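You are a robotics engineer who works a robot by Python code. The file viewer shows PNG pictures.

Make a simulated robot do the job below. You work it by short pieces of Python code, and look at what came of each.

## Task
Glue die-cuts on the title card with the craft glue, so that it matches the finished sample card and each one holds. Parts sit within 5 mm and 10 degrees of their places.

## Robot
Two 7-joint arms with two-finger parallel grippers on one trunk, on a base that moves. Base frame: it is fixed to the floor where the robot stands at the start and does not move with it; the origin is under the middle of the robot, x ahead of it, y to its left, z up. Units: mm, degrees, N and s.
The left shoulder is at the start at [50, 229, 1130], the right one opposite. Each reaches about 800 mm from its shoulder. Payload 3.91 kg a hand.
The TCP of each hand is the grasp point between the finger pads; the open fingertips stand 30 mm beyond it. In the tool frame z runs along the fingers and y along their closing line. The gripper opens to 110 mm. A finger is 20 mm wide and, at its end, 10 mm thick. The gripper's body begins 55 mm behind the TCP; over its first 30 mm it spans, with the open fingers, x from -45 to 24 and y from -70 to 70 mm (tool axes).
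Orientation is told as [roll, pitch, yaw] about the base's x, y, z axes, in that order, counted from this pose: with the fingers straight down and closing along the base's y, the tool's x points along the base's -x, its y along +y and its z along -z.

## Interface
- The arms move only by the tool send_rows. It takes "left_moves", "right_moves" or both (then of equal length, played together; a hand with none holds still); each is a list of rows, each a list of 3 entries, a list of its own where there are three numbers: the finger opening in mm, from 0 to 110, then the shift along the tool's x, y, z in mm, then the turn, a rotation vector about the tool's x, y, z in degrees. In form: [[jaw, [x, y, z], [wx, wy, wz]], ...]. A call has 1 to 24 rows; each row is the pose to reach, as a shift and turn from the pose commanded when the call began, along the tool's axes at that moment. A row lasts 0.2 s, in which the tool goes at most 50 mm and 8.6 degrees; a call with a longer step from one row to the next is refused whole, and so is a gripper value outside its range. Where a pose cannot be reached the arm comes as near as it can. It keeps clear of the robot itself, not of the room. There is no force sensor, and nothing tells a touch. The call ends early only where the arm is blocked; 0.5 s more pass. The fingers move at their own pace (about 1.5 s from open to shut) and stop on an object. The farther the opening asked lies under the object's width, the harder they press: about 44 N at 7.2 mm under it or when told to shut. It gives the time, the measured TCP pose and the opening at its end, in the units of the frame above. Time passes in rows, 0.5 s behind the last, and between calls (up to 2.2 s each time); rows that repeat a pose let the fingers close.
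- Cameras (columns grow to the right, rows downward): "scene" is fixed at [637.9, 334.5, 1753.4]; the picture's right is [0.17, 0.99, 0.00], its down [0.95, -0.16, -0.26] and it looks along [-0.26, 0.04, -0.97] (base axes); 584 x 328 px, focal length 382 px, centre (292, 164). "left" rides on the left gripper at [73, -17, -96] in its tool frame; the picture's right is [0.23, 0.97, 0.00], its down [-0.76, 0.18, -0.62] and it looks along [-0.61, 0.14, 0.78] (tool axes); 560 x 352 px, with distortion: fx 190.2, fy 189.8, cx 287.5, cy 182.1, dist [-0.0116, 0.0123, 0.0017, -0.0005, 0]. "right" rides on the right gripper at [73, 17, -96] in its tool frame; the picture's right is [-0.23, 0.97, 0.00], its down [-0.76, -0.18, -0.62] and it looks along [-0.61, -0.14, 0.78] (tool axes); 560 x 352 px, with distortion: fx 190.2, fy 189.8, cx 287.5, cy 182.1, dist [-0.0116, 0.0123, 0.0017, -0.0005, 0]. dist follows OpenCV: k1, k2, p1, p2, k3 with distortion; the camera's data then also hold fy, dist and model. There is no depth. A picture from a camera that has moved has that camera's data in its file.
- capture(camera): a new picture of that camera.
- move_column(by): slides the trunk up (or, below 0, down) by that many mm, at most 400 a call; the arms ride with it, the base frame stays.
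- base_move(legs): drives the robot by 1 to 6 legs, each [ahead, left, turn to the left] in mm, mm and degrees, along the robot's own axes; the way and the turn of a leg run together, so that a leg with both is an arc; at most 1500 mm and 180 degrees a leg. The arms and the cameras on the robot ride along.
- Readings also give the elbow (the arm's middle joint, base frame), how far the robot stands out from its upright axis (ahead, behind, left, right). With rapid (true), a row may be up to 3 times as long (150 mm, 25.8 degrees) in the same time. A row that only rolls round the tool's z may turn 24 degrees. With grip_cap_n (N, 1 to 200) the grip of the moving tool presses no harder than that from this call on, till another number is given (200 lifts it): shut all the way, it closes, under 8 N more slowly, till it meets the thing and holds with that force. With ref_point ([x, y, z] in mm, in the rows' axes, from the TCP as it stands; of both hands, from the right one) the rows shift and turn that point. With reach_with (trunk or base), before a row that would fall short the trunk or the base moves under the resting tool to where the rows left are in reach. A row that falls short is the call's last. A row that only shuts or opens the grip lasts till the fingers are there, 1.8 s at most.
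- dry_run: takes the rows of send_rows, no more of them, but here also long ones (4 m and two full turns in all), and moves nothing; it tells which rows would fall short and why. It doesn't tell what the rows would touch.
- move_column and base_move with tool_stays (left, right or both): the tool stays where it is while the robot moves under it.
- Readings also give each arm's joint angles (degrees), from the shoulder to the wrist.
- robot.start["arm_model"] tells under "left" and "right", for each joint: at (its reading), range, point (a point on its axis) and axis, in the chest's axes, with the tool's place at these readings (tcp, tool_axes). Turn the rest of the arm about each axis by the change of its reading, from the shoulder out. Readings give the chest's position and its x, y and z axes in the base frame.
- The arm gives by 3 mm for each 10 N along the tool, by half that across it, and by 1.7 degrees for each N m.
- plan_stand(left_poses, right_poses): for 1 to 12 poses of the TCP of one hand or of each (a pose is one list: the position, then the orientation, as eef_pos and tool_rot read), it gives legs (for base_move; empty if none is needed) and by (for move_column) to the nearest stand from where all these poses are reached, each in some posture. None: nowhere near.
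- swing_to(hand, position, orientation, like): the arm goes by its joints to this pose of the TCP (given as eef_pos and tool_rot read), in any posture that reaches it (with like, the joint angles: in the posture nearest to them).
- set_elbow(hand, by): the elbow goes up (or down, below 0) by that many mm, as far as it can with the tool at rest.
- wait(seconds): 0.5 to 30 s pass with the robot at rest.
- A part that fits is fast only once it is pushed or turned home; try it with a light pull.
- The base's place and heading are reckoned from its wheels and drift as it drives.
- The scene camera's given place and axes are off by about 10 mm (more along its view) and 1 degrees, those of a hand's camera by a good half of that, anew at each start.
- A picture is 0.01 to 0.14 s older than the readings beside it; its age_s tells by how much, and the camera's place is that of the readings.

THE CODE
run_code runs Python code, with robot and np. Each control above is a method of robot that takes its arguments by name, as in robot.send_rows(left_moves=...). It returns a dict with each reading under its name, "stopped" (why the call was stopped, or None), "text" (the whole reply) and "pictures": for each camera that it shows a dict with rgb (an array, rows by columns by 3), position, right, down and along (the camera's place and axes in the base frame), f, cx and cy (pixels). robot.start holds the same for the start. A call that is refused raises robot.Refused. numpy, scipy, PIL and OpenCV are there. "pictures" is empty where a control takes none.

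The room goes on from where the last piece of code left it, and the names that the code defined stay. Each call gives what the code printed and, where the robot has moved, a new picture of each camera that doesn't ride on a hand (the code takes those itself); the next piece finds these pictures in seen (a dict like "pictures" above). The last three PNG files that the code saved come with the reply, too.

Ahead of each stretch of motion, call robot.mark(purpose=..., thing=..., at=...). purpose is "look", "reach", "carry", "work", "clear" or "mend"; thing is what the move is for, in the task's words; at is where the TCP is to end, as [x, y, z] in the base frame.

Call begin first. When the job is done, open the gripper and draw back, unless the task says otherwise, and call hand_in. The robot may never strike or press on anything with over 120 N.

Request:
begin()

```text
The code runs in /workdir/runs/start0.
t: 0.0
left_eef_pos: [316.8, 400.6, 1125.8]
left_tool_rot: [0.1, 0.0, 0.1]
left_opening: 109.9
left_joint angles: [12.4, 115.6, 7.3, 113.4, 121.4, -97.4, 24.4]
left_elbow: [37.5, 506.3, 1265.9]
right_eef_pos: [416.1, 13.2, 1039.0]
right_tool_rot: [0.0, 0.0, 0.0]
right_opening: 110.0
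right_joint angles: [126.9, 7.8, -116.2, 92.7, -52.3, 72.1, -110.0]
right_elbow: [302.9, -251.1, 1310.9]
trunk travel left (down, up): [-350.0, 153.0]
robot x, y, heading: [1.4, -0.5, -0.1]
stands out: [461.0, 295.0, 579.0, 315.0]
chest position: [-0.2, -0.4, 1129.8]
chest axes: [[1.0, 0.0, 0.0], [0.0, 1.0, 0.0], [0.0, 0.0, 1.0]]
at 0 s; pictures: scene
```

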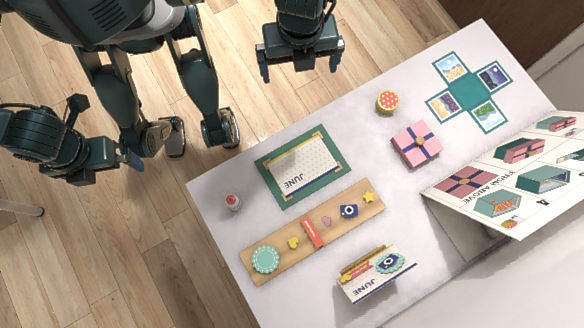

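```python
import numpy as np, cv2, json
from PIL import Image
print(robot.start.keys())
for k,v in robot.start.items():
    if k not in ('pictures',): print(k, v)
pics={}
for c in ['scene','left','right']:
    r=robot.capture(camera=c)
    p=r['pictures'][c]; pics[c]=p
    print(c,{k:v for k,v in p.items() if k!='rgb'})
    im=Image.fromarray(p['rgb']); im.resize((im.width*3,im.height*3),Image.LANCZOS).save(f'{c}.png')
```

```text
dict_keys(['stopped', 'text', 't', 'left_eef_pos', 'left_tool_rot', 'left_opening', 'left_joint angles', 'left_elbow', 'right_eef_pos', 'right_tool_rot', 'right_opening', 'right_joint angles', 'right_elbow', 'trunk travel left (down, up)', 'robot x, y, heading', 'stands out', 'chest position', 'chest axes', 'pictures', 'arm_model'])
stopped None
text t: 0.0
left_eef_pos: [316.8, 400.6, 1125.8]
left_tool_rot: [0.1, 0.0, 0.1]
left_opening: 109.9
left_joint angles: [12.4, 115.6, 7.3, 113.4, 121.4, -97.4, 24.4]
left_elbow: [37.5, 506.3, 1265.9]
right_eef_pos: [416.1, 13.2, 1039.0]
right_tool_rot: [0.0, 0.0, 0.0]
right_opening: 110.0
right_joint angles: [126.9, 7.8, -116.2, 92.7, -52.3, 72.1, -110.0]
right_elbow: [302.9, -251.1, 1310.9]
trunk travel left (down, up): [-350.0, 153.0]
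robot x, y, heading: [1.4, -0.5, -0.1]
stands out: [461.0, 295.0, 579.0, 315.0]
chest position: [-0.2, -0.4, 1129.8]
chest axes: [[1.0, 0.0, 0.0], [0.0, 1.0, 0.0], [0.0, 0.0, 1.0]]
t 0.0
left_eef_pos [316.8, 400.6, 1125.8]
left_tool_rot [0.1, 0.0, 0.1]
left_opening 109.9
left_joint angles [12.4, 115.6, 7.3, 113.4, 121.4, -97.4, 24.4]
left_elbow [37.5, 506.3, 1265.9]
right_eef_pos [416.1, 13.2, 1039.0]
right_tool_rot [0.0, 0.0, 0.0]
right_opening 110.0
right_joint angles [126.9, 7.8, -116.2, 92.7, -52.3, 72.1, -110.0]
right_elbow [302.9, -251.1, 1310.9]
trunk travel left (down, up) [-350.0, 153.0]
robot x, y, heading [1.4, -0.5, -0.1]
stands out [461.0, 295.0, 579.0, 315.0]
chest position [-0.2, -0.4, 1129.8]
chest axes [[1.0, 0.0, 0.0], [0.0, 1.0, 0.0], [0.0, 0.0, 1.0]]
arm_model {'left': {'at': [12.4, 115.61, 7.27, 113.42, 121.39, -97.44, 24.4], 'range': [[-66.0, 170.0], [-23.0, 147.0], [-147.0, 147.0], [2.0, 144.0], [-164.0, 164.0], [-115.0, 115.0], [-172.0, 172.0]], 'point': [[50.0, 164.6, 0.0], [50.0, 229.0, 0.0], [41.4, 312.9, 39.3], [40.1, 507.4, 137.4], [132.6, 484.3, 160.2], [316.9, 401.0, 186.7], [317.0, 401.0, 131.7]], 'axis': [[0.0, -1.0, 0.0], [0.9767, 0.0, 0.2148], [0.0928, -0.9017, -0.4222], [0.3157, 0.4288, -0.8464], [-0.9034, 0.4085, -0.13], [-0.412, -0.9112, 0.0], [-0.0005, 0.0002, 1.0]], 'slides': [False, False, False, False, False, False, False], 'tcp': [317.0, 401.0, -3.3], 'tool_axes': [[-1.0, -0.0011, -0.0005], [-0.0011, 1.0, -0.0002], [0.0005, -0.0002, -1.0]]}, 'right': {'at': [126.95, 7.84, -116.18, 92.73, -52.34, 72.12, -109.95], 'range': [[-66.0, 170.0], [-23.0, 147.0], [-147.0, 147.0], [2.0, 144.0], [-164.0, 164.0], [-115.0, 115.0], [-172.0, 172.0]], 'point': [[50.0, -164.6, 0.0], [50.0, -229.0, 0.0], [123.6, -241.7, 55.4], [302.7, -253.5, 179.0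], [350.0, -169.5, 161.2], [416.3, 13.0, 98.6], [416.3, 13.0, 43.6]], 'axis': [[0.0, -1.0, 0.0], [0.6011, 0.0, -0.7992], [0.7917, -0.1365, 0.5955], [-0.4913, 0.437, 0.7534], [0.325, 0.8945, -0.3069], [-0.9399, 0.3414, -0.0001], [0.0002, 0.0, -1.0]], 'slides': [False, False, False, False, False, False, False], 'tcp': [416.4, 13.0, -91.4], 'tool_axes': [[-1.0, 0.0002, -0.0002], [0.0002, 1.0, 0.0], [0.0002, 0.0, -1.0]]}}
scene {'position': array([ 637.9,  334.5, 1753.4]), 'right': array([0.17  , 0.9854, 0.    ]), 'down': array([ 0.9514, -0.1642, -0.2606]), 'along': array([-0.2568,  0.0443, -0.9654]), 'f': 382.1, 'cx': 292.0, 'cy': 164.0, 'age_s': 0.027}
left {'position': array([ 243.8,  386.1, 1221.3]), 'right': array([-0.2298,  0.9733,  0.0011]), 'down': array([0.7602, 0.1788, 0.6246]), 'along': array([ 0.6077,  0.1444, -0.7809]), 'f': 190.2, 'cx': 287.5, 'cy': 182.1, 'fy': 189.8, 'dist': array([-0.0116,  0.0123,  0.0017, -0.0005,  0.    ]), 'model': 'radial', 'age_s': 0.016}
right {'position': array([ 343.7,   30.8, 1135.7]), 'right': array([ 2.283e-01,  9.736e-01, -8.000e-04]), 'down': array([ 0.7619, -0.1781,  0.6227]), 'along': array([ 0.6062, -0.1428, -0.7825]), 'f': 190.2, 'cx': 287.5, 'cy': 182.1, 'fy': 189.8, 'dist': array([-0.0116,  0.0123,  0.0017, -0.0005,  0.    ]), 'model': 'radial', 'age_s': 0.014}
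at 0 s; pictures: scene.png, left.png, right.png
```

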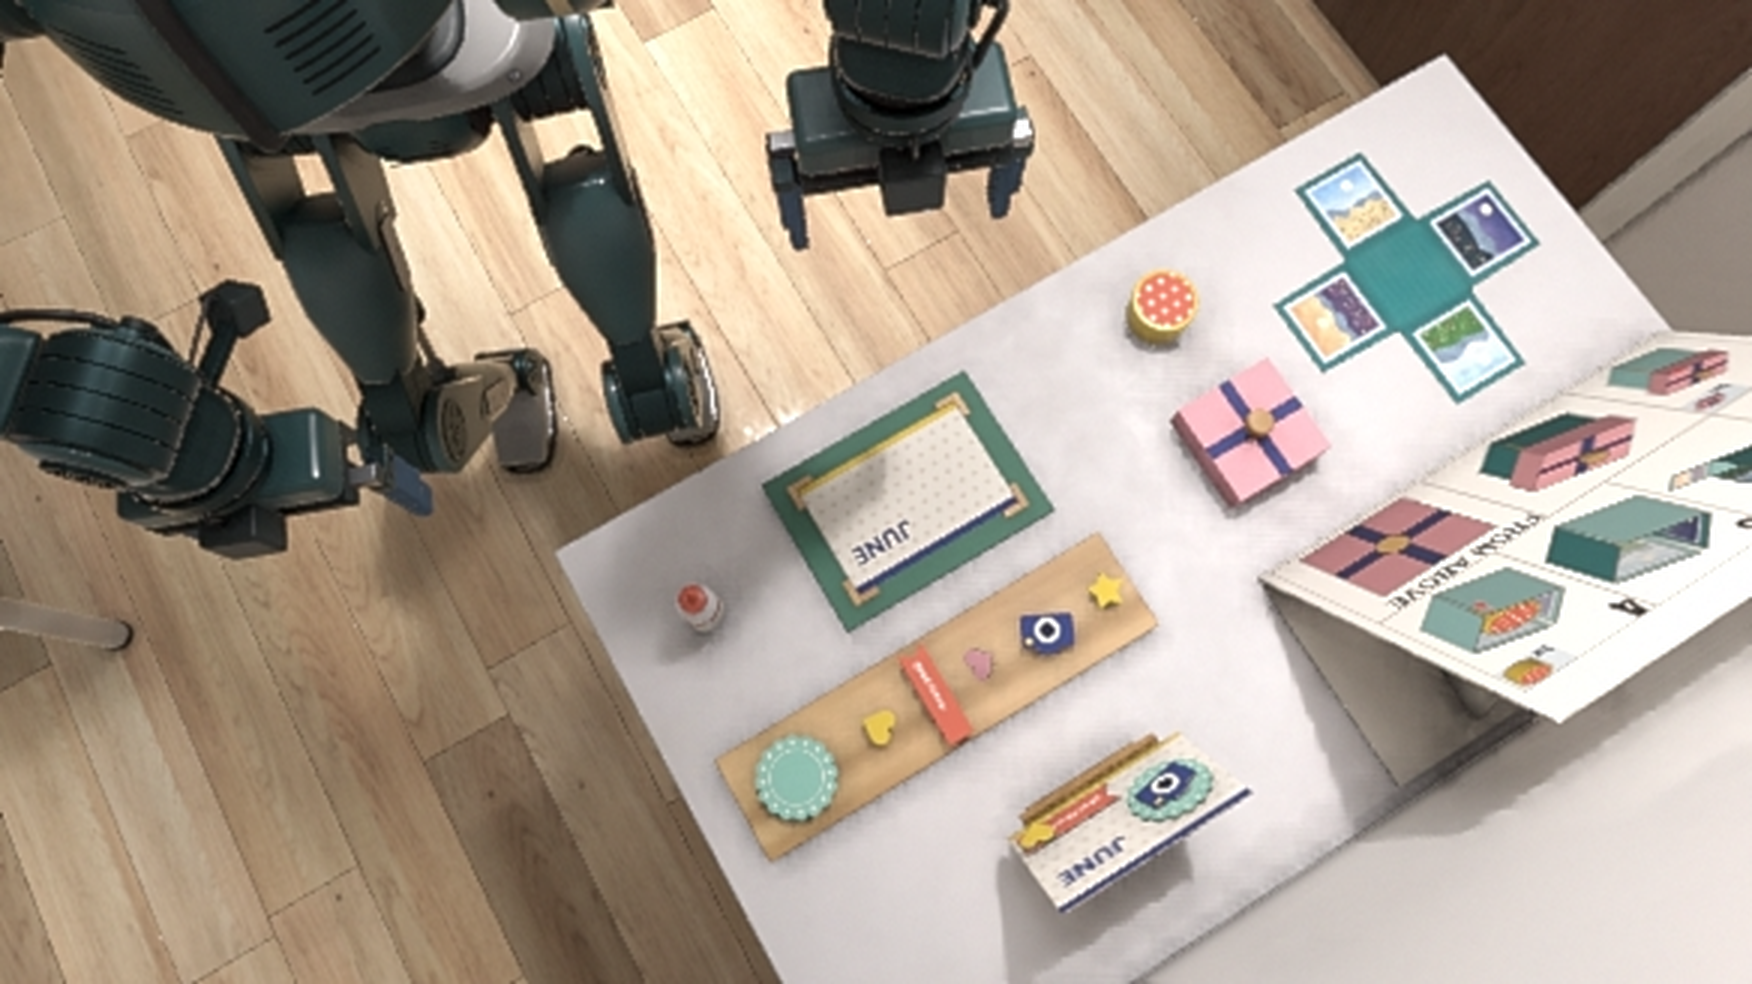

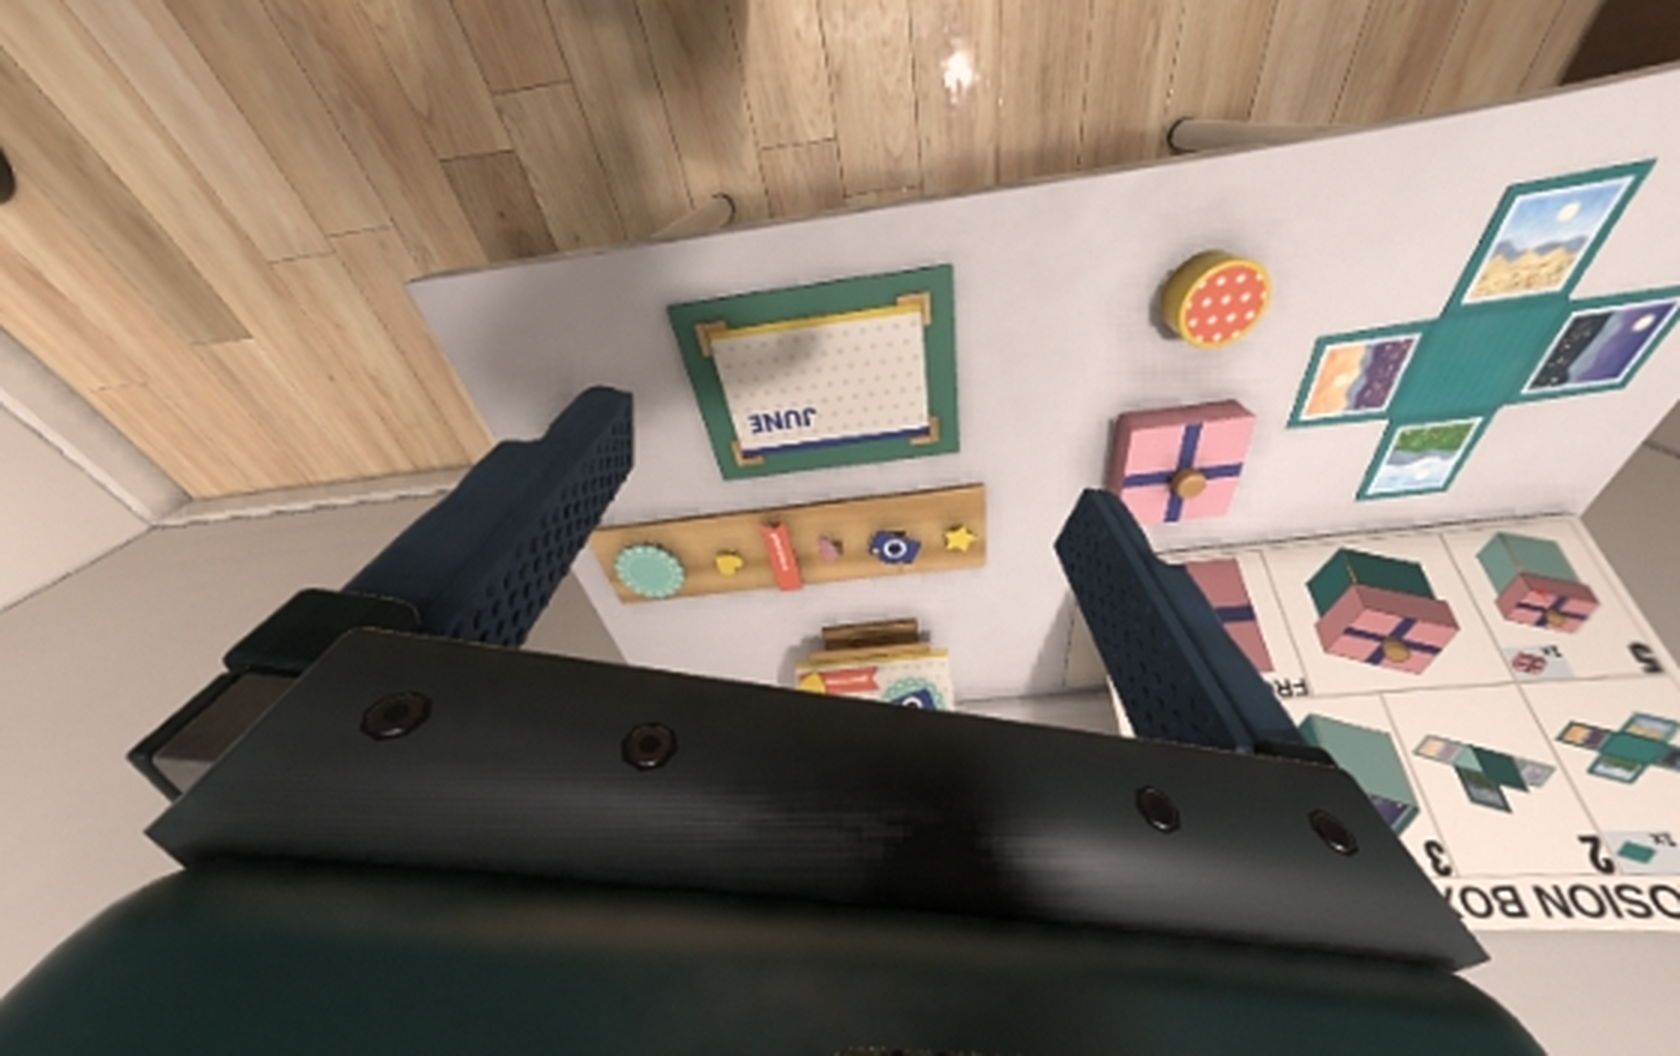

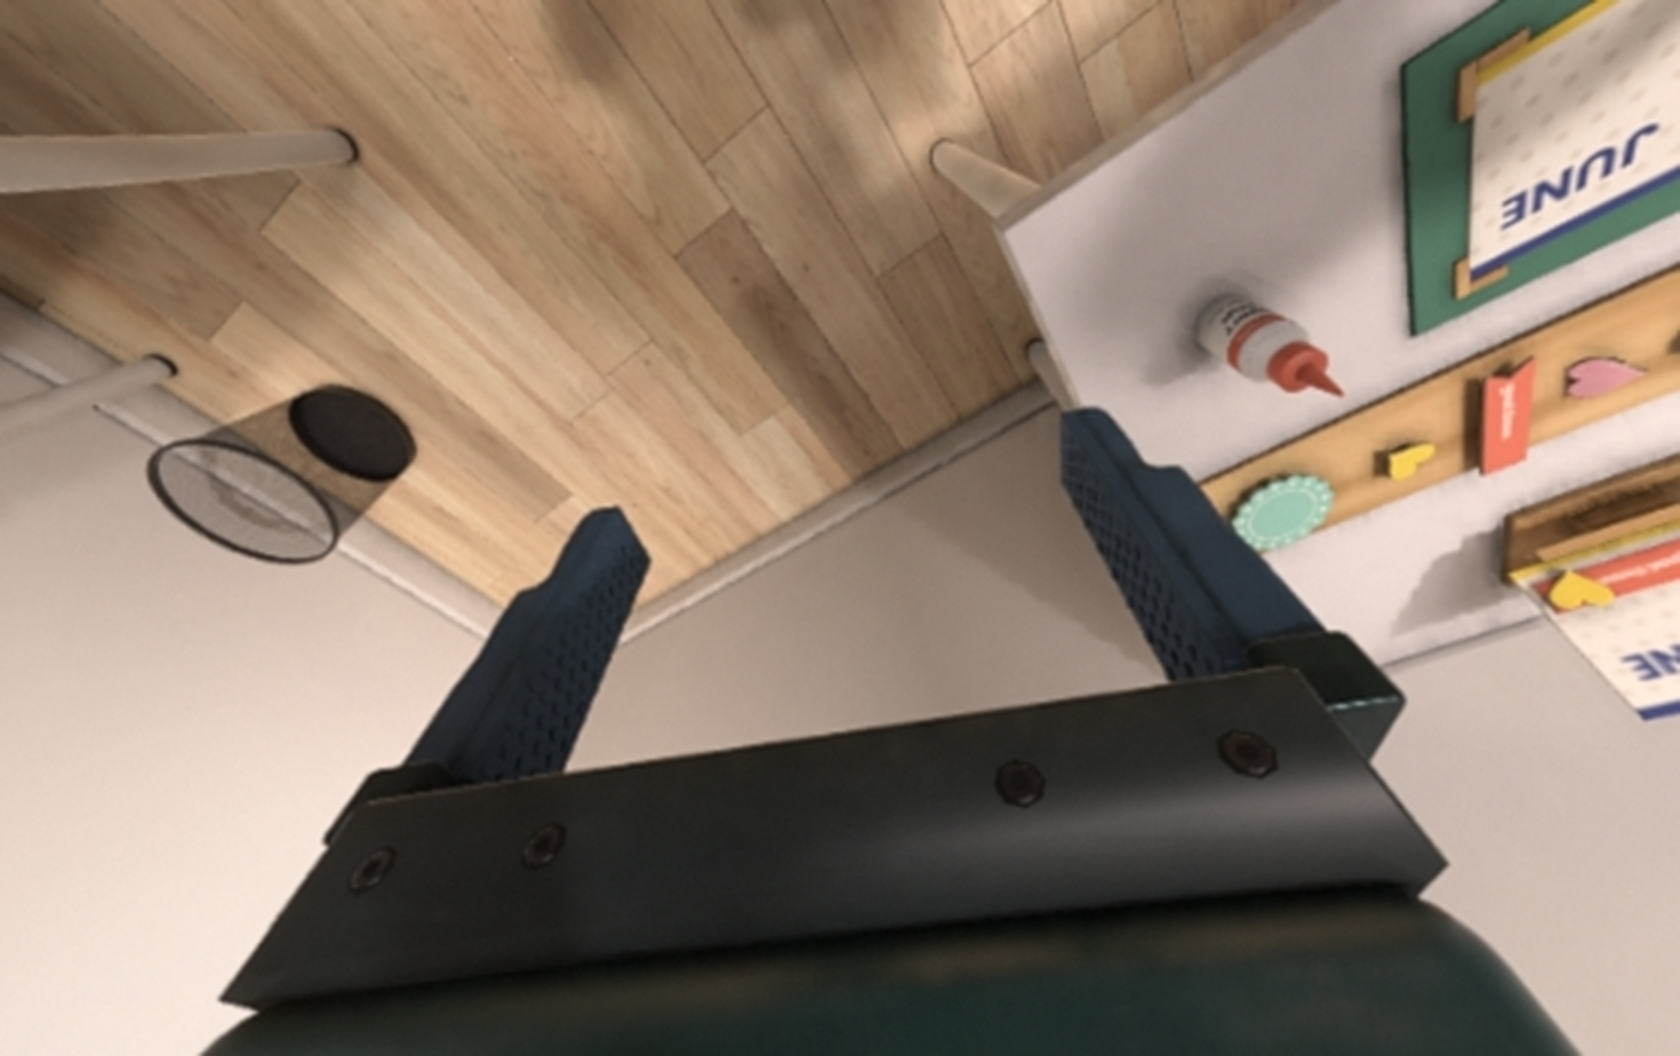

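```python
def grab(c,n=6):
    acc=None
    for i in range(n):
        p=robot.capture(camera=c)['pictures'][c]
        acc=p['rgb'].astype(float) if acc is None else acc+p['rgb']
    p=dict(p); p['rgb']=(acc/n).round().astype(np.uint8); p['rgbf']=acc/n
    return p
def crop(p,x0,y0,x1,y1,s,name,grid=True):
    im=p['rgb'][y0:y1,x0:x1]
    im=cv2.resize(im,None,fx=s,fy=s,interpolation=cv2.INTER_CUBIC)
    im=np.ascontiguousarray(im)
    if grid:
        for x in range((x0+9)//10*10,x1,10):
            X=int((x-x0+0.5)*s); cv2.line(im,(X,0),(X,8),(255,0,0),1); cv2.putText(im,str(x),(X-12,20),0,0.4,(255,0,0),1)
        for y in range((y0+9)//10*10,y1,10):
            Y=int((y-y0+0.5)*s); cv2.line(im,(0,Y),(8,Y),(255,0,0),1); cv2.putText(im,str(y),(10,Y+4),0,0.4,(255,0,0),1)
    Image.fromarray(im).save(name)
t0=robot.capture(camera='scene')
print(t0['text'])
S0=grab('scene'); L0=grab('left'); R0=grab('right')
crop(S0,320,230,430,315,12,'a.png')
crop(S0,215,115,395,295,7,'b.png')
crop(R0,380,0,560,245,5,'c.png')
```

```text
taken
at 0 s; pictures: a.png, b.png, c.png
```

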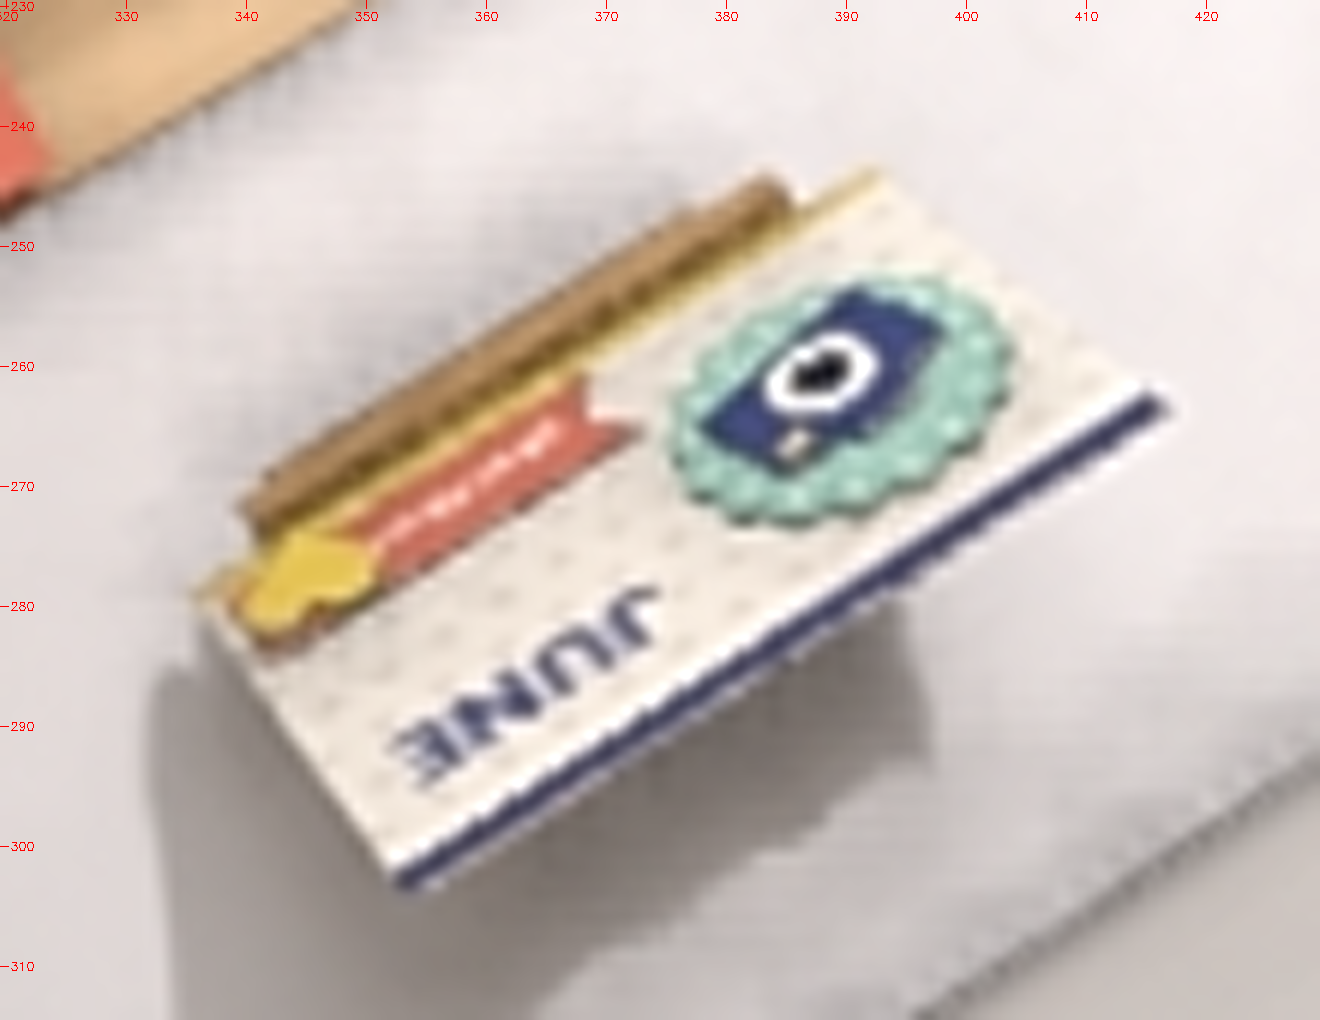

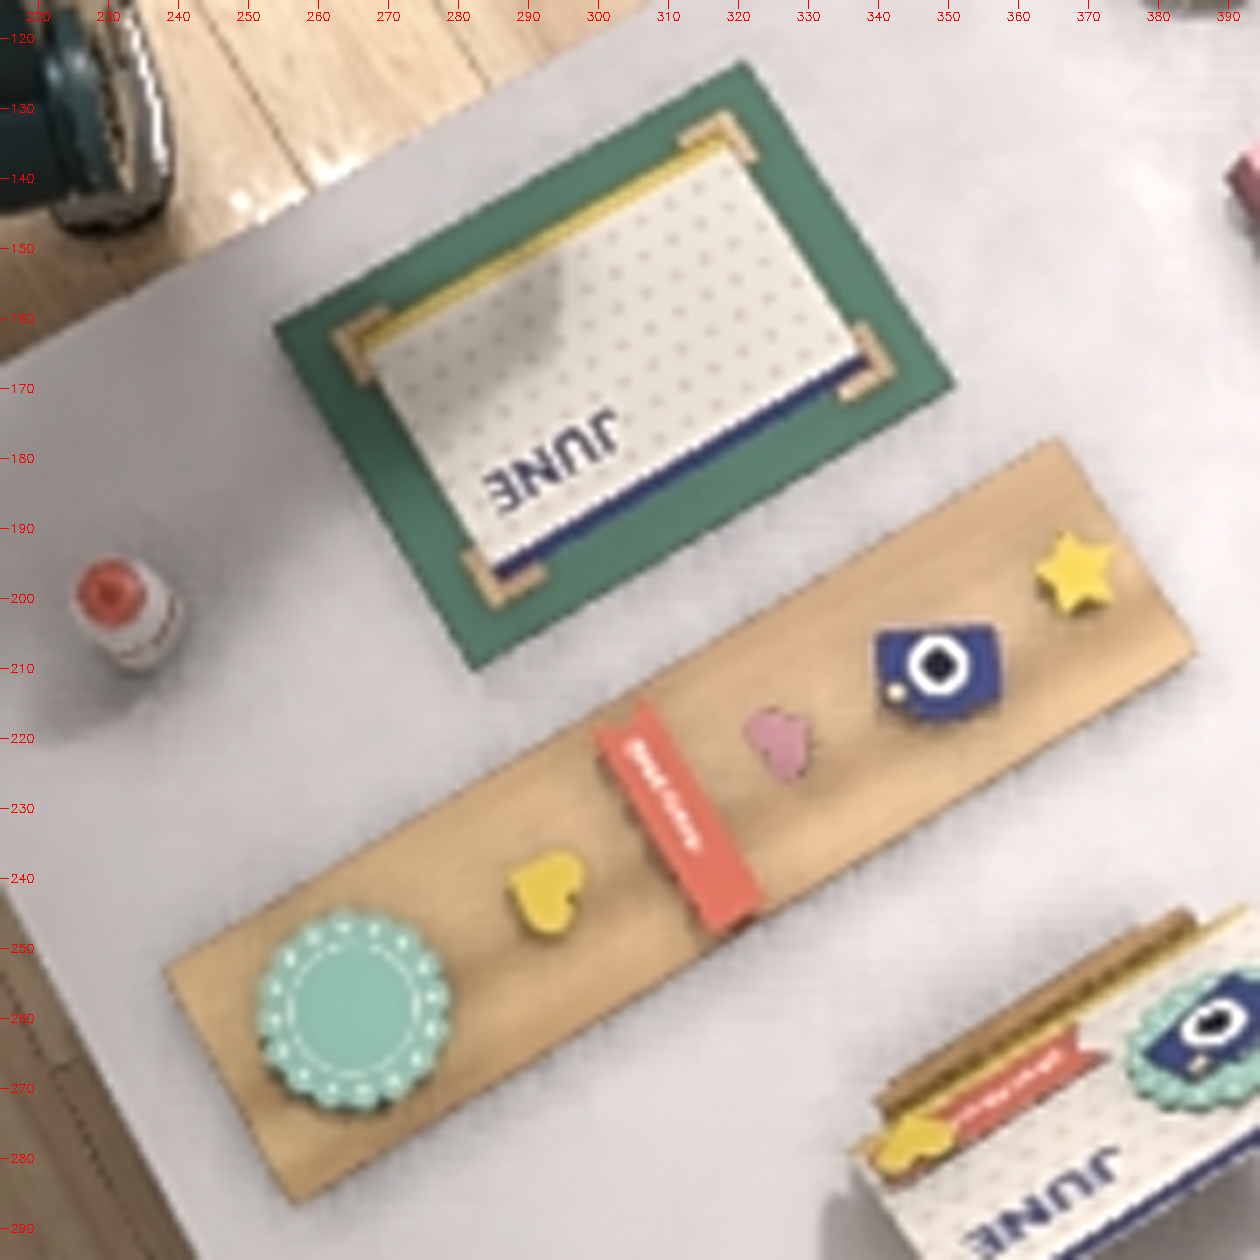

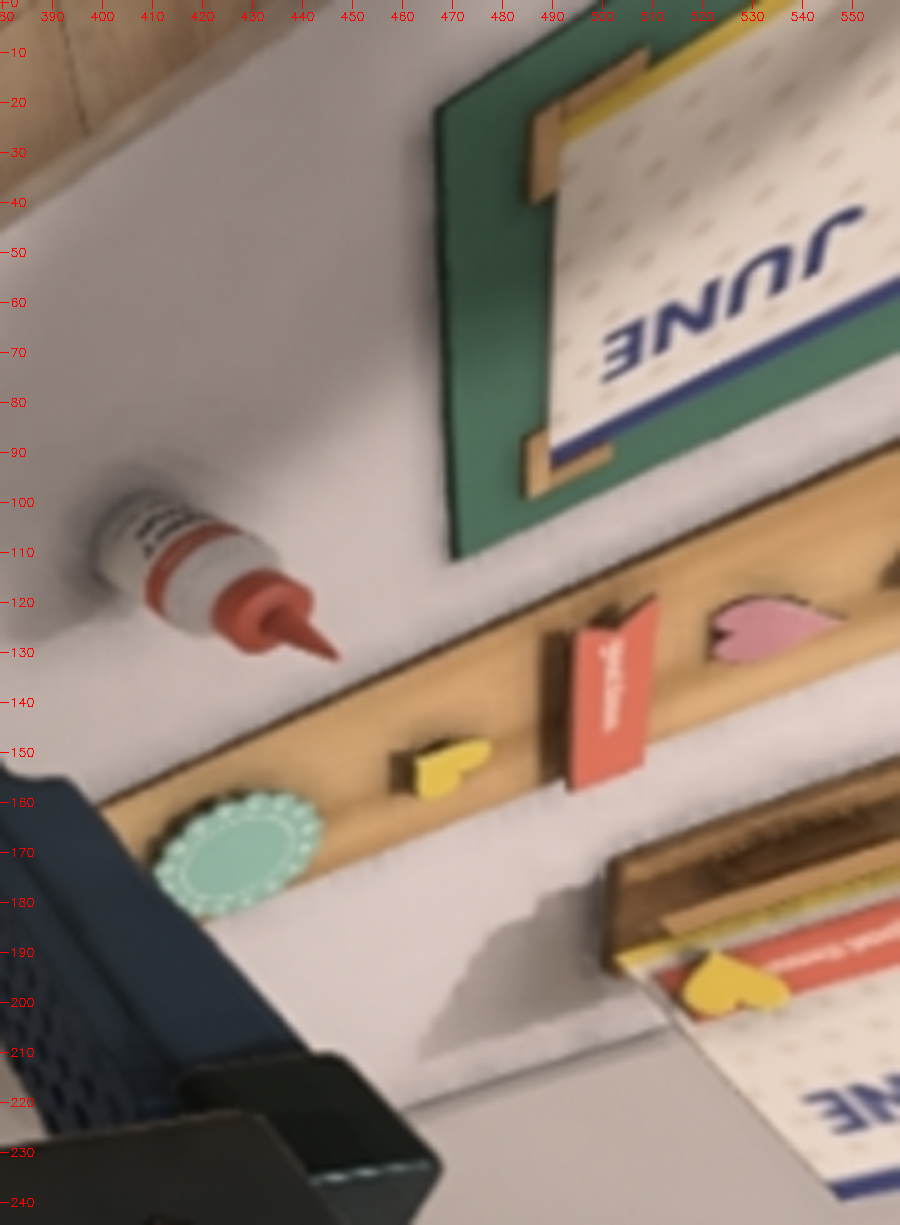

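```python
from scipy.spatial.transform import Rotation as Rot
from scipy.optimize import least_squares
def camR(p): 
    M=np.array([p['right'],p['down'],p['along']],float)
    U,_,Vt=np.linalg.svd(M); return U@Vt
def Kof(p): return np.array([[p['f'],0,p['cx']],[0,p.get('fy',p['f']),p['cy']],[0,0,1.]])
def ray(p,uv):
    uv=np.array(uv,float).reshape(-1,1,2)
    d=np.array(p['dist'],float) if 'dist' in p else np.zeros(5)
    n=cv2.undistortPoints(uv,Kof(p),d).reshape(-1,2)
    v=np.c_[n,np.ones(len(n))]@camR(p)
    return v/np.linalg.norm(v,axis=1,keepdims=True)
def proj(p,X):
    X=np.array(X,float).reshape(-1,3)
    c=(X-p['position'])@camR(p).T
    x=c[:,0]/c[:,2]; y=c[:,1]/c[:,2]
    if 'dist' in p:
        k1,k2,p1,p2,k3=p['dist']; r2=x*x+y*y; g=1+k1*r2+k2*r2*r2+k3*r2**3
        x,y=x*g+2*p1*x*y+p2*(r2+2*x*x), y*g+p1*(r2+2*y*y)+2*p2*x*y
    return np.c_[p['f']*x+p['cx'],p.get('fy',p['f'])*y+p['cy']]
def onz(p,uv,z):
    v=ray(p,uv); t=(z-p['position'][2])/v[:,2]
    return p['position']+v*t[:,None]
def tri(obs):
    A=np.zeros((3,3));b=np.zeros(3)
    for p,uv in obs:
        v=ray(p,uv)[0]; M=np.eye(3)-np.outer(v,v); A+=M; b+=M@p['position']
    X=np.linalg.solve(A,b)
    return X,[np.round(proj(p,X)[0]-uv,1) for p,uv in obs]
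crop(L0,130,75,345,245,6,'a.png')
def fb(X,Y): return (215+X/7-0.5,115+Y/7-0.5)
def fc(X,Y): return (380+X/5-0.5,Y/5-0.5)
def f3(X,Y): return (X/3-0.5,Y/3-0.5)
np.set_printoptions(precision=1,suppress=True,linewidth=150)
print('mat NR',tri([(S0,fb(272,327)),(L0,f3(668,305)),(R0,fc(437,108))]))
print('mat FR',tri([(S0,fb(474,672)),(L0,f3(725,480)),(R0,fc(455,561))]))
print('mat NL',tri([(S0,fb(745,60)),(L0,f3(952,264))]))
print('mat FL',tri([(S0,fb(957,384)),(L0,f3(959,452))]))
print('table corner',tri([(S0,f3(556,552)),(L0,f3(411,283)),(R0,f3(1003,232))]))
print('bottle tip',tri([(S0,fb(104,592)),(R0,fc(340,659))]))
print('doily',tri([(S0,fb(353,1010)),(L0,f3(649,570)),(R0,fc(239,853))]))
```

```text
mat NR (array([379.5, 276. , 806.2]), [array([-1. ,  6.9]), array([-2. , -4.1]), array([ 15.9, -13.3])])
mat FR (array([514.1, 326.6, 805.8]), [array([-1.8,  6.2]), array([-1.4, -2.9]), array([12.2, -5.6])])
mat NL (array([307.5, 460. , 855.8]), [array([-2. ,  0.6]), array([2.8, 0.6])])
mat FL (array([434.2, 512. , 838.6]), [array([-2.4,  0.9]), array([2.7, 0.5])])
table corner (array([405.8,  99.5, 805.5]), [array([-0.2,  6.2]), array([-6.7, -4.7]), array([ 7.4, -7.2])])
bottle tip (array([477.9, 213.6, 907.5]), [array([-3. ,  4.4]), array([ 9.4, -7.6])])
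doily (array([618.3, 268.3, 821.3]), [array([-2. ,  4.8]), array([-1.4, -2.4]), array([ 7.4, -2.2])])
at 0 s; pictures: a.png
```

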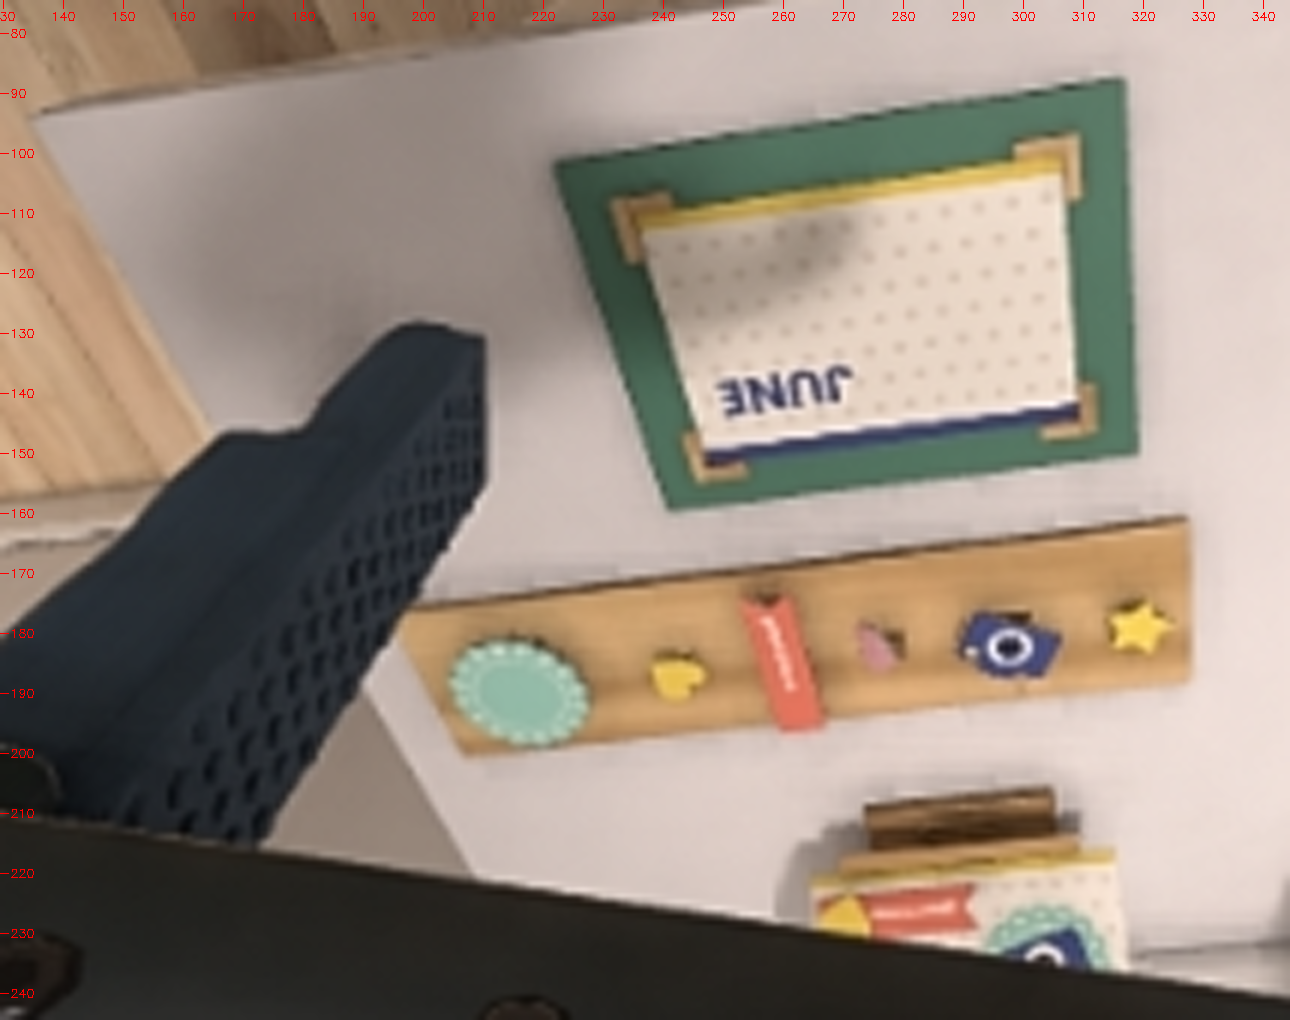

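```python
def fl(X,Y): return (130+X/6-0.5,75+Y/6-0.5)
def adj(p,d):
    q=dict(p); R=camR(p); R2=Rot.from_rotvec(np.radians(d[3:6])).as_matrix()@R
    q['position']=np.array(p['position'])+R.T@d[:3]; q['right'],q['down'],q['along']=R2; return q
obs={ # name:(height above table, {cam:uv})
'matNR':(2,{'S':fb(272,327),'L':fl(554,163),'R':fc(437,108)}),
'matFR':(2,{'S':fb(474,672),'L':fl(669,511),'R':fc(455,561)}),
'matNL':(2,{'S':fb(745,60),'L':fl(1125,77)}),
'matFL':(2,{'S':fb(957,384),'L':fl(1139,453)}),
'tabNR':(0,{'S':f3(556,552),'L':fl(33,119),'R':f3(1003,232)}),
'cardFR':(4,{'S':fb(499,583),'L':fl(707,466),'R':fc(551,469)}),
'cardFL':(4,{'S':fb(872,366),'L':fl(1080,418)}),
'cardNL':(4,{'S':fb(720,133),'L':fl(1061,154)}),
'cardNR':(4,{'S':fb(358,340),'L':fl(638,215),'R':fc(562,124)}),
'trayNL':(None,{'S':fb(1057,436),'L':fl(1189,519)}),
'trayFL':(None,{'S':fb(1198,652),'L':fl(1191,682)}),
'trayFR':(None,{'S':fb(297,1207),'L':fl(465,756)}),
'doily':(None,{'S':fb(353,1010),'L':fl(518,692),'R':fc(239,853)}),
'cam':(None,{'S':fb(938,664),'L':fl(1010,647)}),
'star':(None,{'S':fb(1076,572),'L':fl(1139,627)}),
'ban1':(None,{'S':fb(595,731),'L':fl(740,602),'R':fc(575,630)}),
'ban2':(None,{'S':fb(645,700),'L':fl(791,597),'R':fc(659,596)}),
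'ban3':(None,{'S':fb(716,936),'L':fl(779,731),'R':fc(571,792)}),
'ban4':(None,{'S':fb(766,903),'L':fl(826,727),'R':fc(644,765)}),
'tip':(None,{'S':fb(104,592),'R':fc(340,659)}),
'x1':(1,{'S':f3(1362,153),'L':f3(1657,158)}),
'x2':(1,{'S':f3(1296,189),'L':f3(1505,186)}),
'x3':(1,{'S':f3(1273,305),'L':f3(1309,337)}),
'x4':(1,{'S':f3(1322,373),'L':f3(1286,428)}),
'x5':(1,{'S':f3(1459,403),'L':f3(1356,501)}),
'x6':(1,{'S':f3(1525,362),'L':f3(1447,492)}),
'sBR':(None,{'S':(320+188/12-.5,230+592/12-.5),'L':fl(810,877),'R':fc(612,958)}),
'sBL':(None,{'S':(320+875/12-.5,230+167/12-.5),'L':fl(1114,849)}),
'sTR':(None,{'S':(320+400/12-.5,230+895/12-.5),'R':fc(840,1203)}),
}
base={'S':S0,'L':L0,'R':R0}; names=list(obs)
X0=np.array([tri([(base[c],uv) for c,uv in obs[n][1].items()])[0] for n in names])
sig={'S':[7,7,12,.7,.7,.7],'L':[3,3,4,.45,.45,.45],'R':[3,3,4,.45,.45,.45]}
def res(x):
    cams={c:adj(base[c],x[6*i:6*i+6]) for i,c in enumerate('SLR')}; zt=x[18]; X=x[19:].reshape(-1,3); r=[]
    for i,c in enumerate('SLR'): r+=list(x[6*i:6*i+6]/sig[c])
    for n,P in zip(names,X):
        h,o=obs[n]
        if h is not None: r.append((P[2]-zt-h)/1.0)
        for c,uv in o.items(): r+=list((proj(cams[c],P)[0]-uv)/0.4)
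    return np.array(r)
s=least_squares(res,np.r_[np.zeros(18),820,X0.ravel()],loss='soft_l1')
x=s.x; print(s.cost); print(np.round(x[:18].reshape(3,6),2).tolist(),x[18])
cams0={c:adj(base[c],x[6*i:6*i+6]) for i,c in enumerate('SLR')}
PT=dict(zip(names,x[19:].reshape(-1,3)))
for n in names: print(n,PT[n],[np.round(proj(cams0[c],PT[n])[0]-uv,1) for c,uv in obs[n][1].items()])
print(np.linalg.norm(PT['cardFR']-PT['cardFL']),np.linalg.norm(PT['cardFR']-PT['cardNR']),np.linalg.norm(PT['sBR']-PT['sBL']),np.linalg.norm(PT['sBR']-PT['sTR']))
```

```text
27.58870813851145
[[-0.71, 6.66, 9.13, 1.22, 0.11, 0.03], [0.28, 1.81, -0.42, -1.09, 0.05, -0.14], [-0.65, -1.78, -1.11, -0.1, -0.45, 0.27]] 789.0698105043559
matNR [385.7 274.5 791.1] [array([0. , 0.1]), array([-0.,  0.]), array([-0. , -0.1])]
matFR [523.2 326.8 790.7] [array([-0.1,  0.1]), array([-0.1, -0. ]), array([0.1, 0. ])]
matNL [312.2 465.8 790.8] [array([ 0.2, -0.3]), array([-0.2,  0.1])]
matFL [449.3 518.1 791.1] [array([0., 0.]), array([-0., -0.])]
tabNR [413.5  93.4 788. ] [array([-0.2,  0.2]), array([-0.4,  0.1]), array([ 0.6, -0.1])]
cardFR [494.2 341.6 795. ] [array([0.3, 0.2]), array([ 0.1, -0.1]), array([-0.2, -0.1])]
cardFL [438.1 488.5 793.3] [array([0. , 0.1]), array([ 0. , -0.2])]
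cardNL [340.7 451.  793.2] [array([0.3, 0. ]), array([-0.2, -0.1])]
cardNR [397.  305.8 793.8] [array([0.3, 0.2]), array([-0. ,  0.2]), array([-0.2, -0.3])]
trayNL [474.6 549.6 792.5] [array([ 0., -0.]), array([-0., -0.])]
trayFL [560.  581.7 795.1] [array([ 0.1, -0.1]), array([-0.2, -0. ])]
trayFR [692.  238.  793.3] [array([-0.1, -0. ]), array([0.2, 0.1])]
doily [629.6 268.4 807.1] [array([ 0.1, -0.8]), array([0.2, 0.2]), array([-0.3,  0.2])]
cam [549.9 487.7 807.7] [array([ 0.1, -0. ]), array([-0.1, -0. ])]
star [526.2 542.3 806.8] [array([-0.,  0.]), array([0., 0.])]
ban1 [552.5 364.5 805.1] [array([-0.3,  0.2]), array([ 0.3, -0.5]), array([0.1, 0.2])]
ban2 [544.6 385.1 806.2] [array([ 0.3, -0.1]), array([-0.2, -0.4]), array([0. , 0.2])]
ban3 [628.1 393.2 804.6] [array([-0.4,  0.1]), array([0.5, 0.1]), array([0., 0.])]
ban4 [619.7 413.6 805.5] [array([ 0.2, -0.2]), array([-0.1,  0. ]), array([-0.1,  0.1])]
tip [489.6 216.3 895.9] [array([ 0.2, -0.6]), array([-0.1,  0.2])]
x1 [162.6 868.2 790.1] [array([ 0.1, -1.2]), array([-0.1,  0. ])]
x2 [190.9 796.4 789.7] [array([-0.5, -0. ]), array([0.2, 0.2])]
x3 [298.8 744.2 789.8] [array([-1.5,  0.4]), array([0.9, 0.1])]
x4 [367.6 774.8 789.9] [array([ 0. , -0.2]), array([-0.1,  0.1])]
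x5 [415.5 884.6 790. ] [array([-0.1,  0.1]), array([0.2, 0.1])]
x6 [388.6 953.4 790.3] [array([ 0.2, -0. ]), array([-0.1, -0.2])]
sBR [704.3 421.  827.3] [array([-0.1,  0.6]), array([-0.1, -0.1]), array([ 0.2, -0.3])]
sBL [647.7 568.8 828.3] [array([-0.2,  0.1]), array([0.3, 0. ])]
sTR [751.6 438.4 918.4] [array([-0.1,  0.1]), array([ 0.1, -0.1])]
157.23071222485186 103.61575410734854 158.24488439332853 104.14937743158178
at 0 s; pictures: none, as the robot has not moved
```

```python
crop(S0,0,80,160,200,8,'a.png')
crop(S0,240,0,360,100,10,'b.png')
crop(R0,385,85,460,145,16,'c.png')
```

```text
at 0 s; pictures: a.png, b.png, c.png
```

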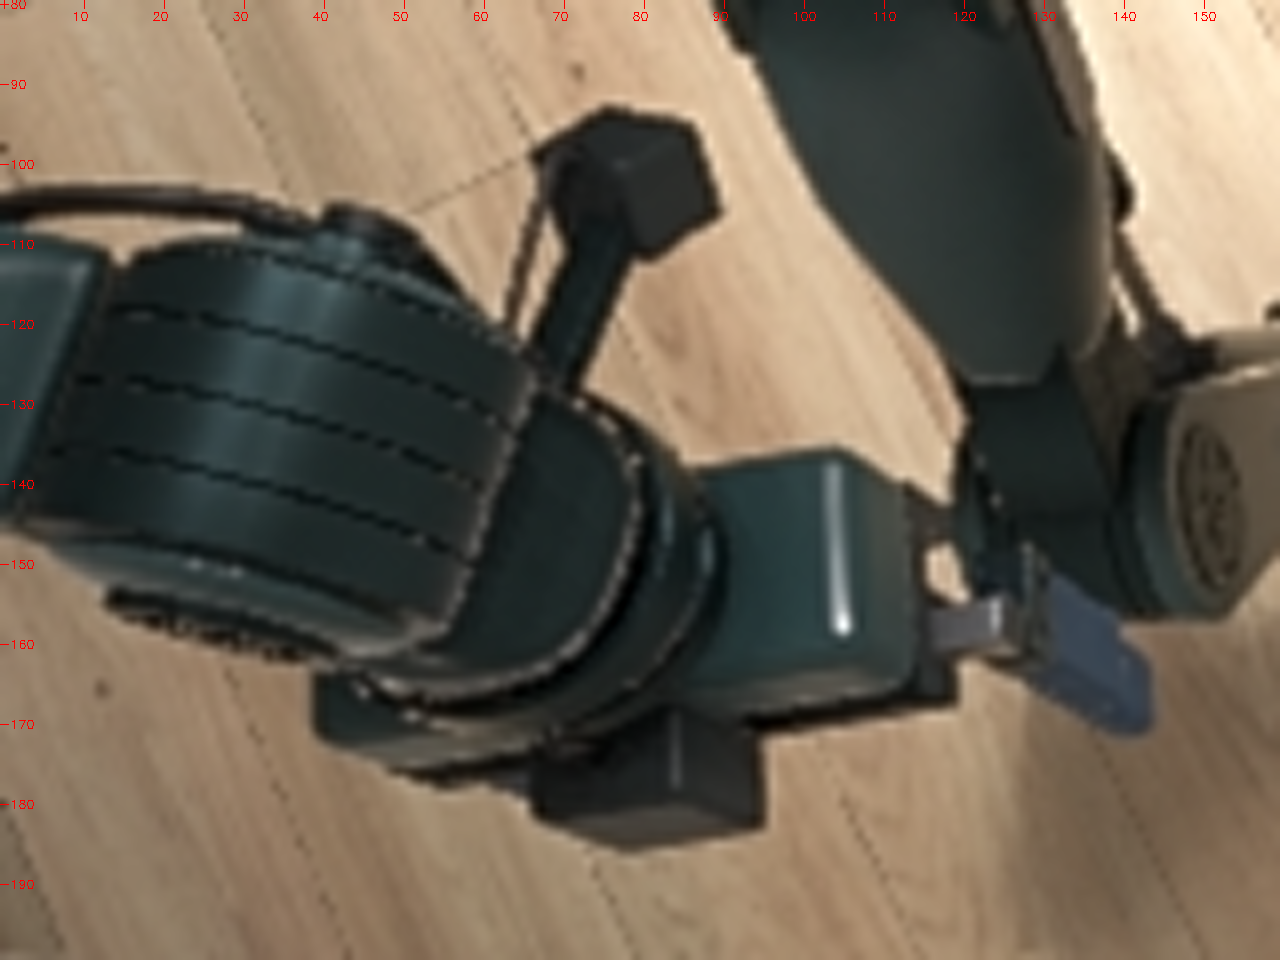

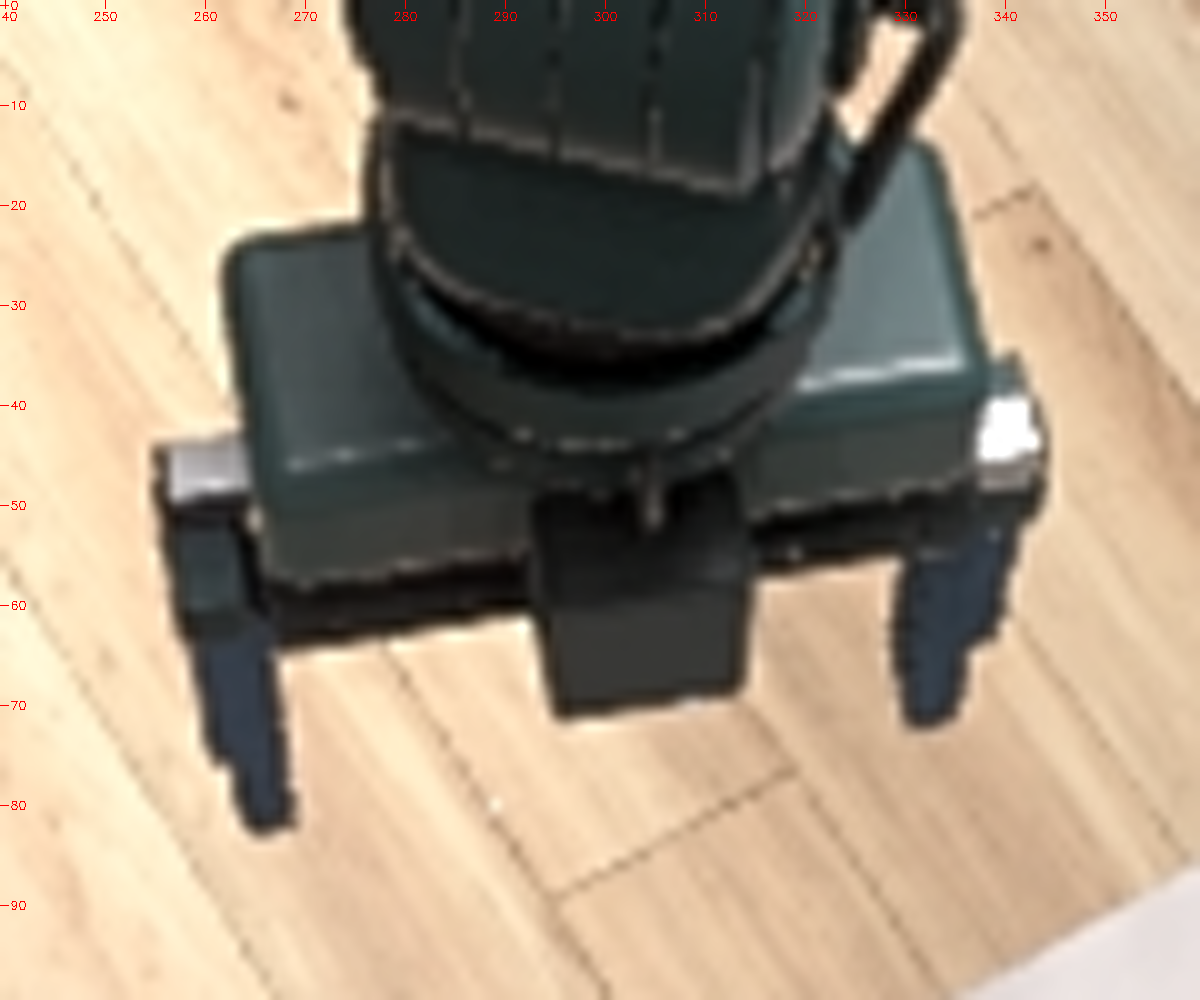

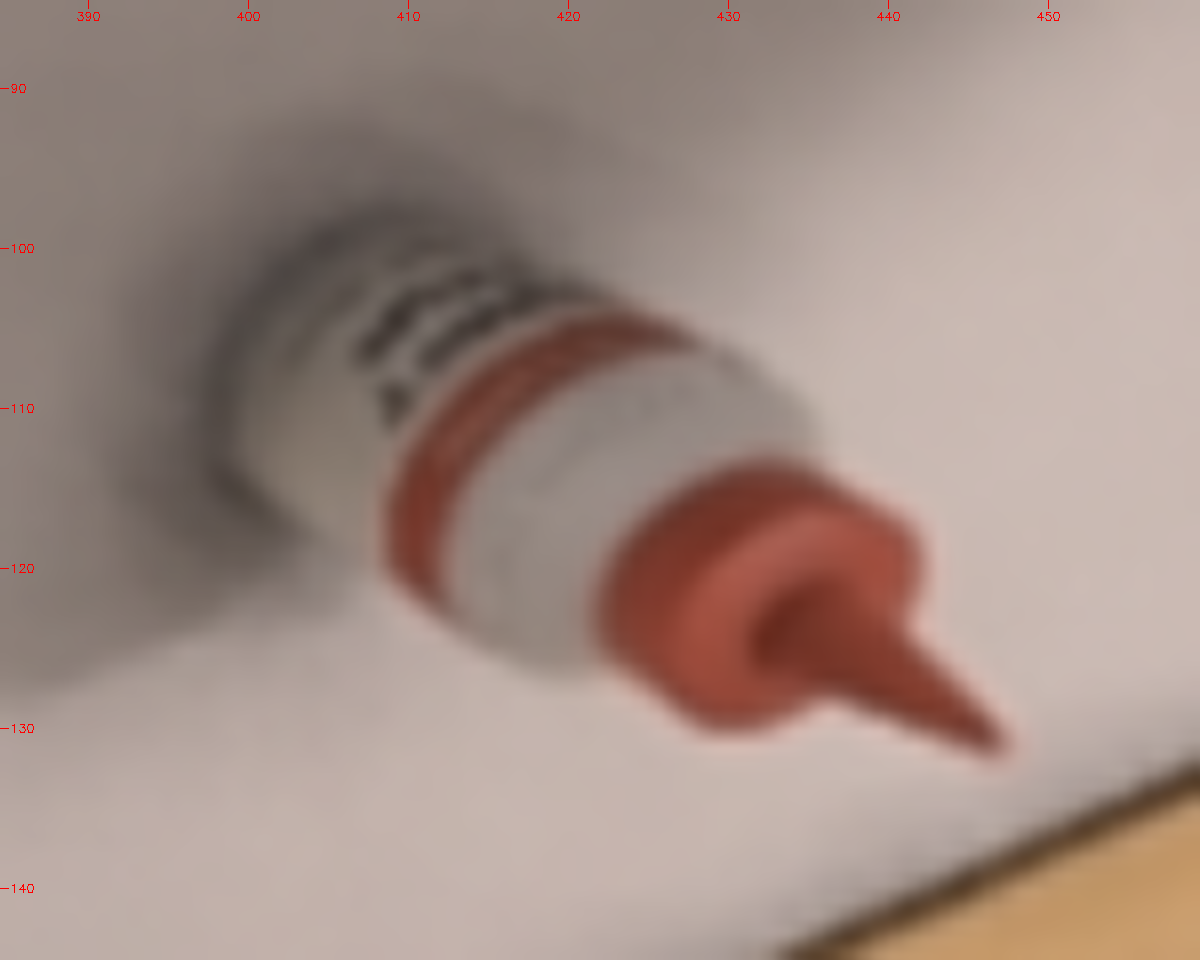

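```python
def overlay(p,x0,y0,x1,y1,s,curves,name,pts=()):
    im=np.ascontiguousarray(cv2.resize(p['rgb'][y0:y1,x0:x1],None,fx=s,fy=s,interpolation=cv2.INTER_CUBIC))
    for c in curves:
        uv=(proj(p,c)-[x0,y0]+0.5)*s
        cv2.polylines(im,[np.round(uv*16).astype(np.int32)],False,(0,255,0),1,cv2.LINE_AA,4)
    for q in pts:
        uv=((proj(p,q)[0]-[x0,y0]+0.5)*s).round().astype(int); cv2.circle(im,tuple(map(int,uv)),3,(255,0,255),-1)
    Image.fromarray(im).save(name); return im
def circ(c,r,z):
    a=np.linspace(0,2*np.pi,60); return np.c_[c[0]+r*np.cos(a),c[1]+r*np.sin(a),np.full(60,z)]
zt=789; b=PT['tip']
overlay(cams0['R'],385,85,460,145,12,[circ(b,r,zt+h) for r,h in [(17,0),(17,42),(17,62),(12,70),(12,83),(5,83)]],'c.png')
# rectify sample & title cards from scene
W,H=157,104
def rect(p,corners,s=6,m=10):
    dst=np.float32([[m,m],[m+W,m],[m+W,m+H],[m,m+H]])*s
    Hm=cv2.getPerspectiveTransform(np.float32(corners),dst)
    return cv2.warpPerspective(p['rgb'],Hm,((W+2*m)*s,(H+2*m)*s),flags=cv2.INTER_CUBIC)
fa=lambda X,Y:(320+X/12-.5,230+Y/12-.5)
A=rect(S0,[fa(1170,408),fa(400,895),fa(188,592),fa(875,167)])
B=rect(S0,[fb(872,366),fb(499,583),fb(358,340),fb(720,133)])
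Image.fromarray(np.vstack([A,B])).save('a.png')
```

```text
at 0 s; pictures: c.png, a.png
```

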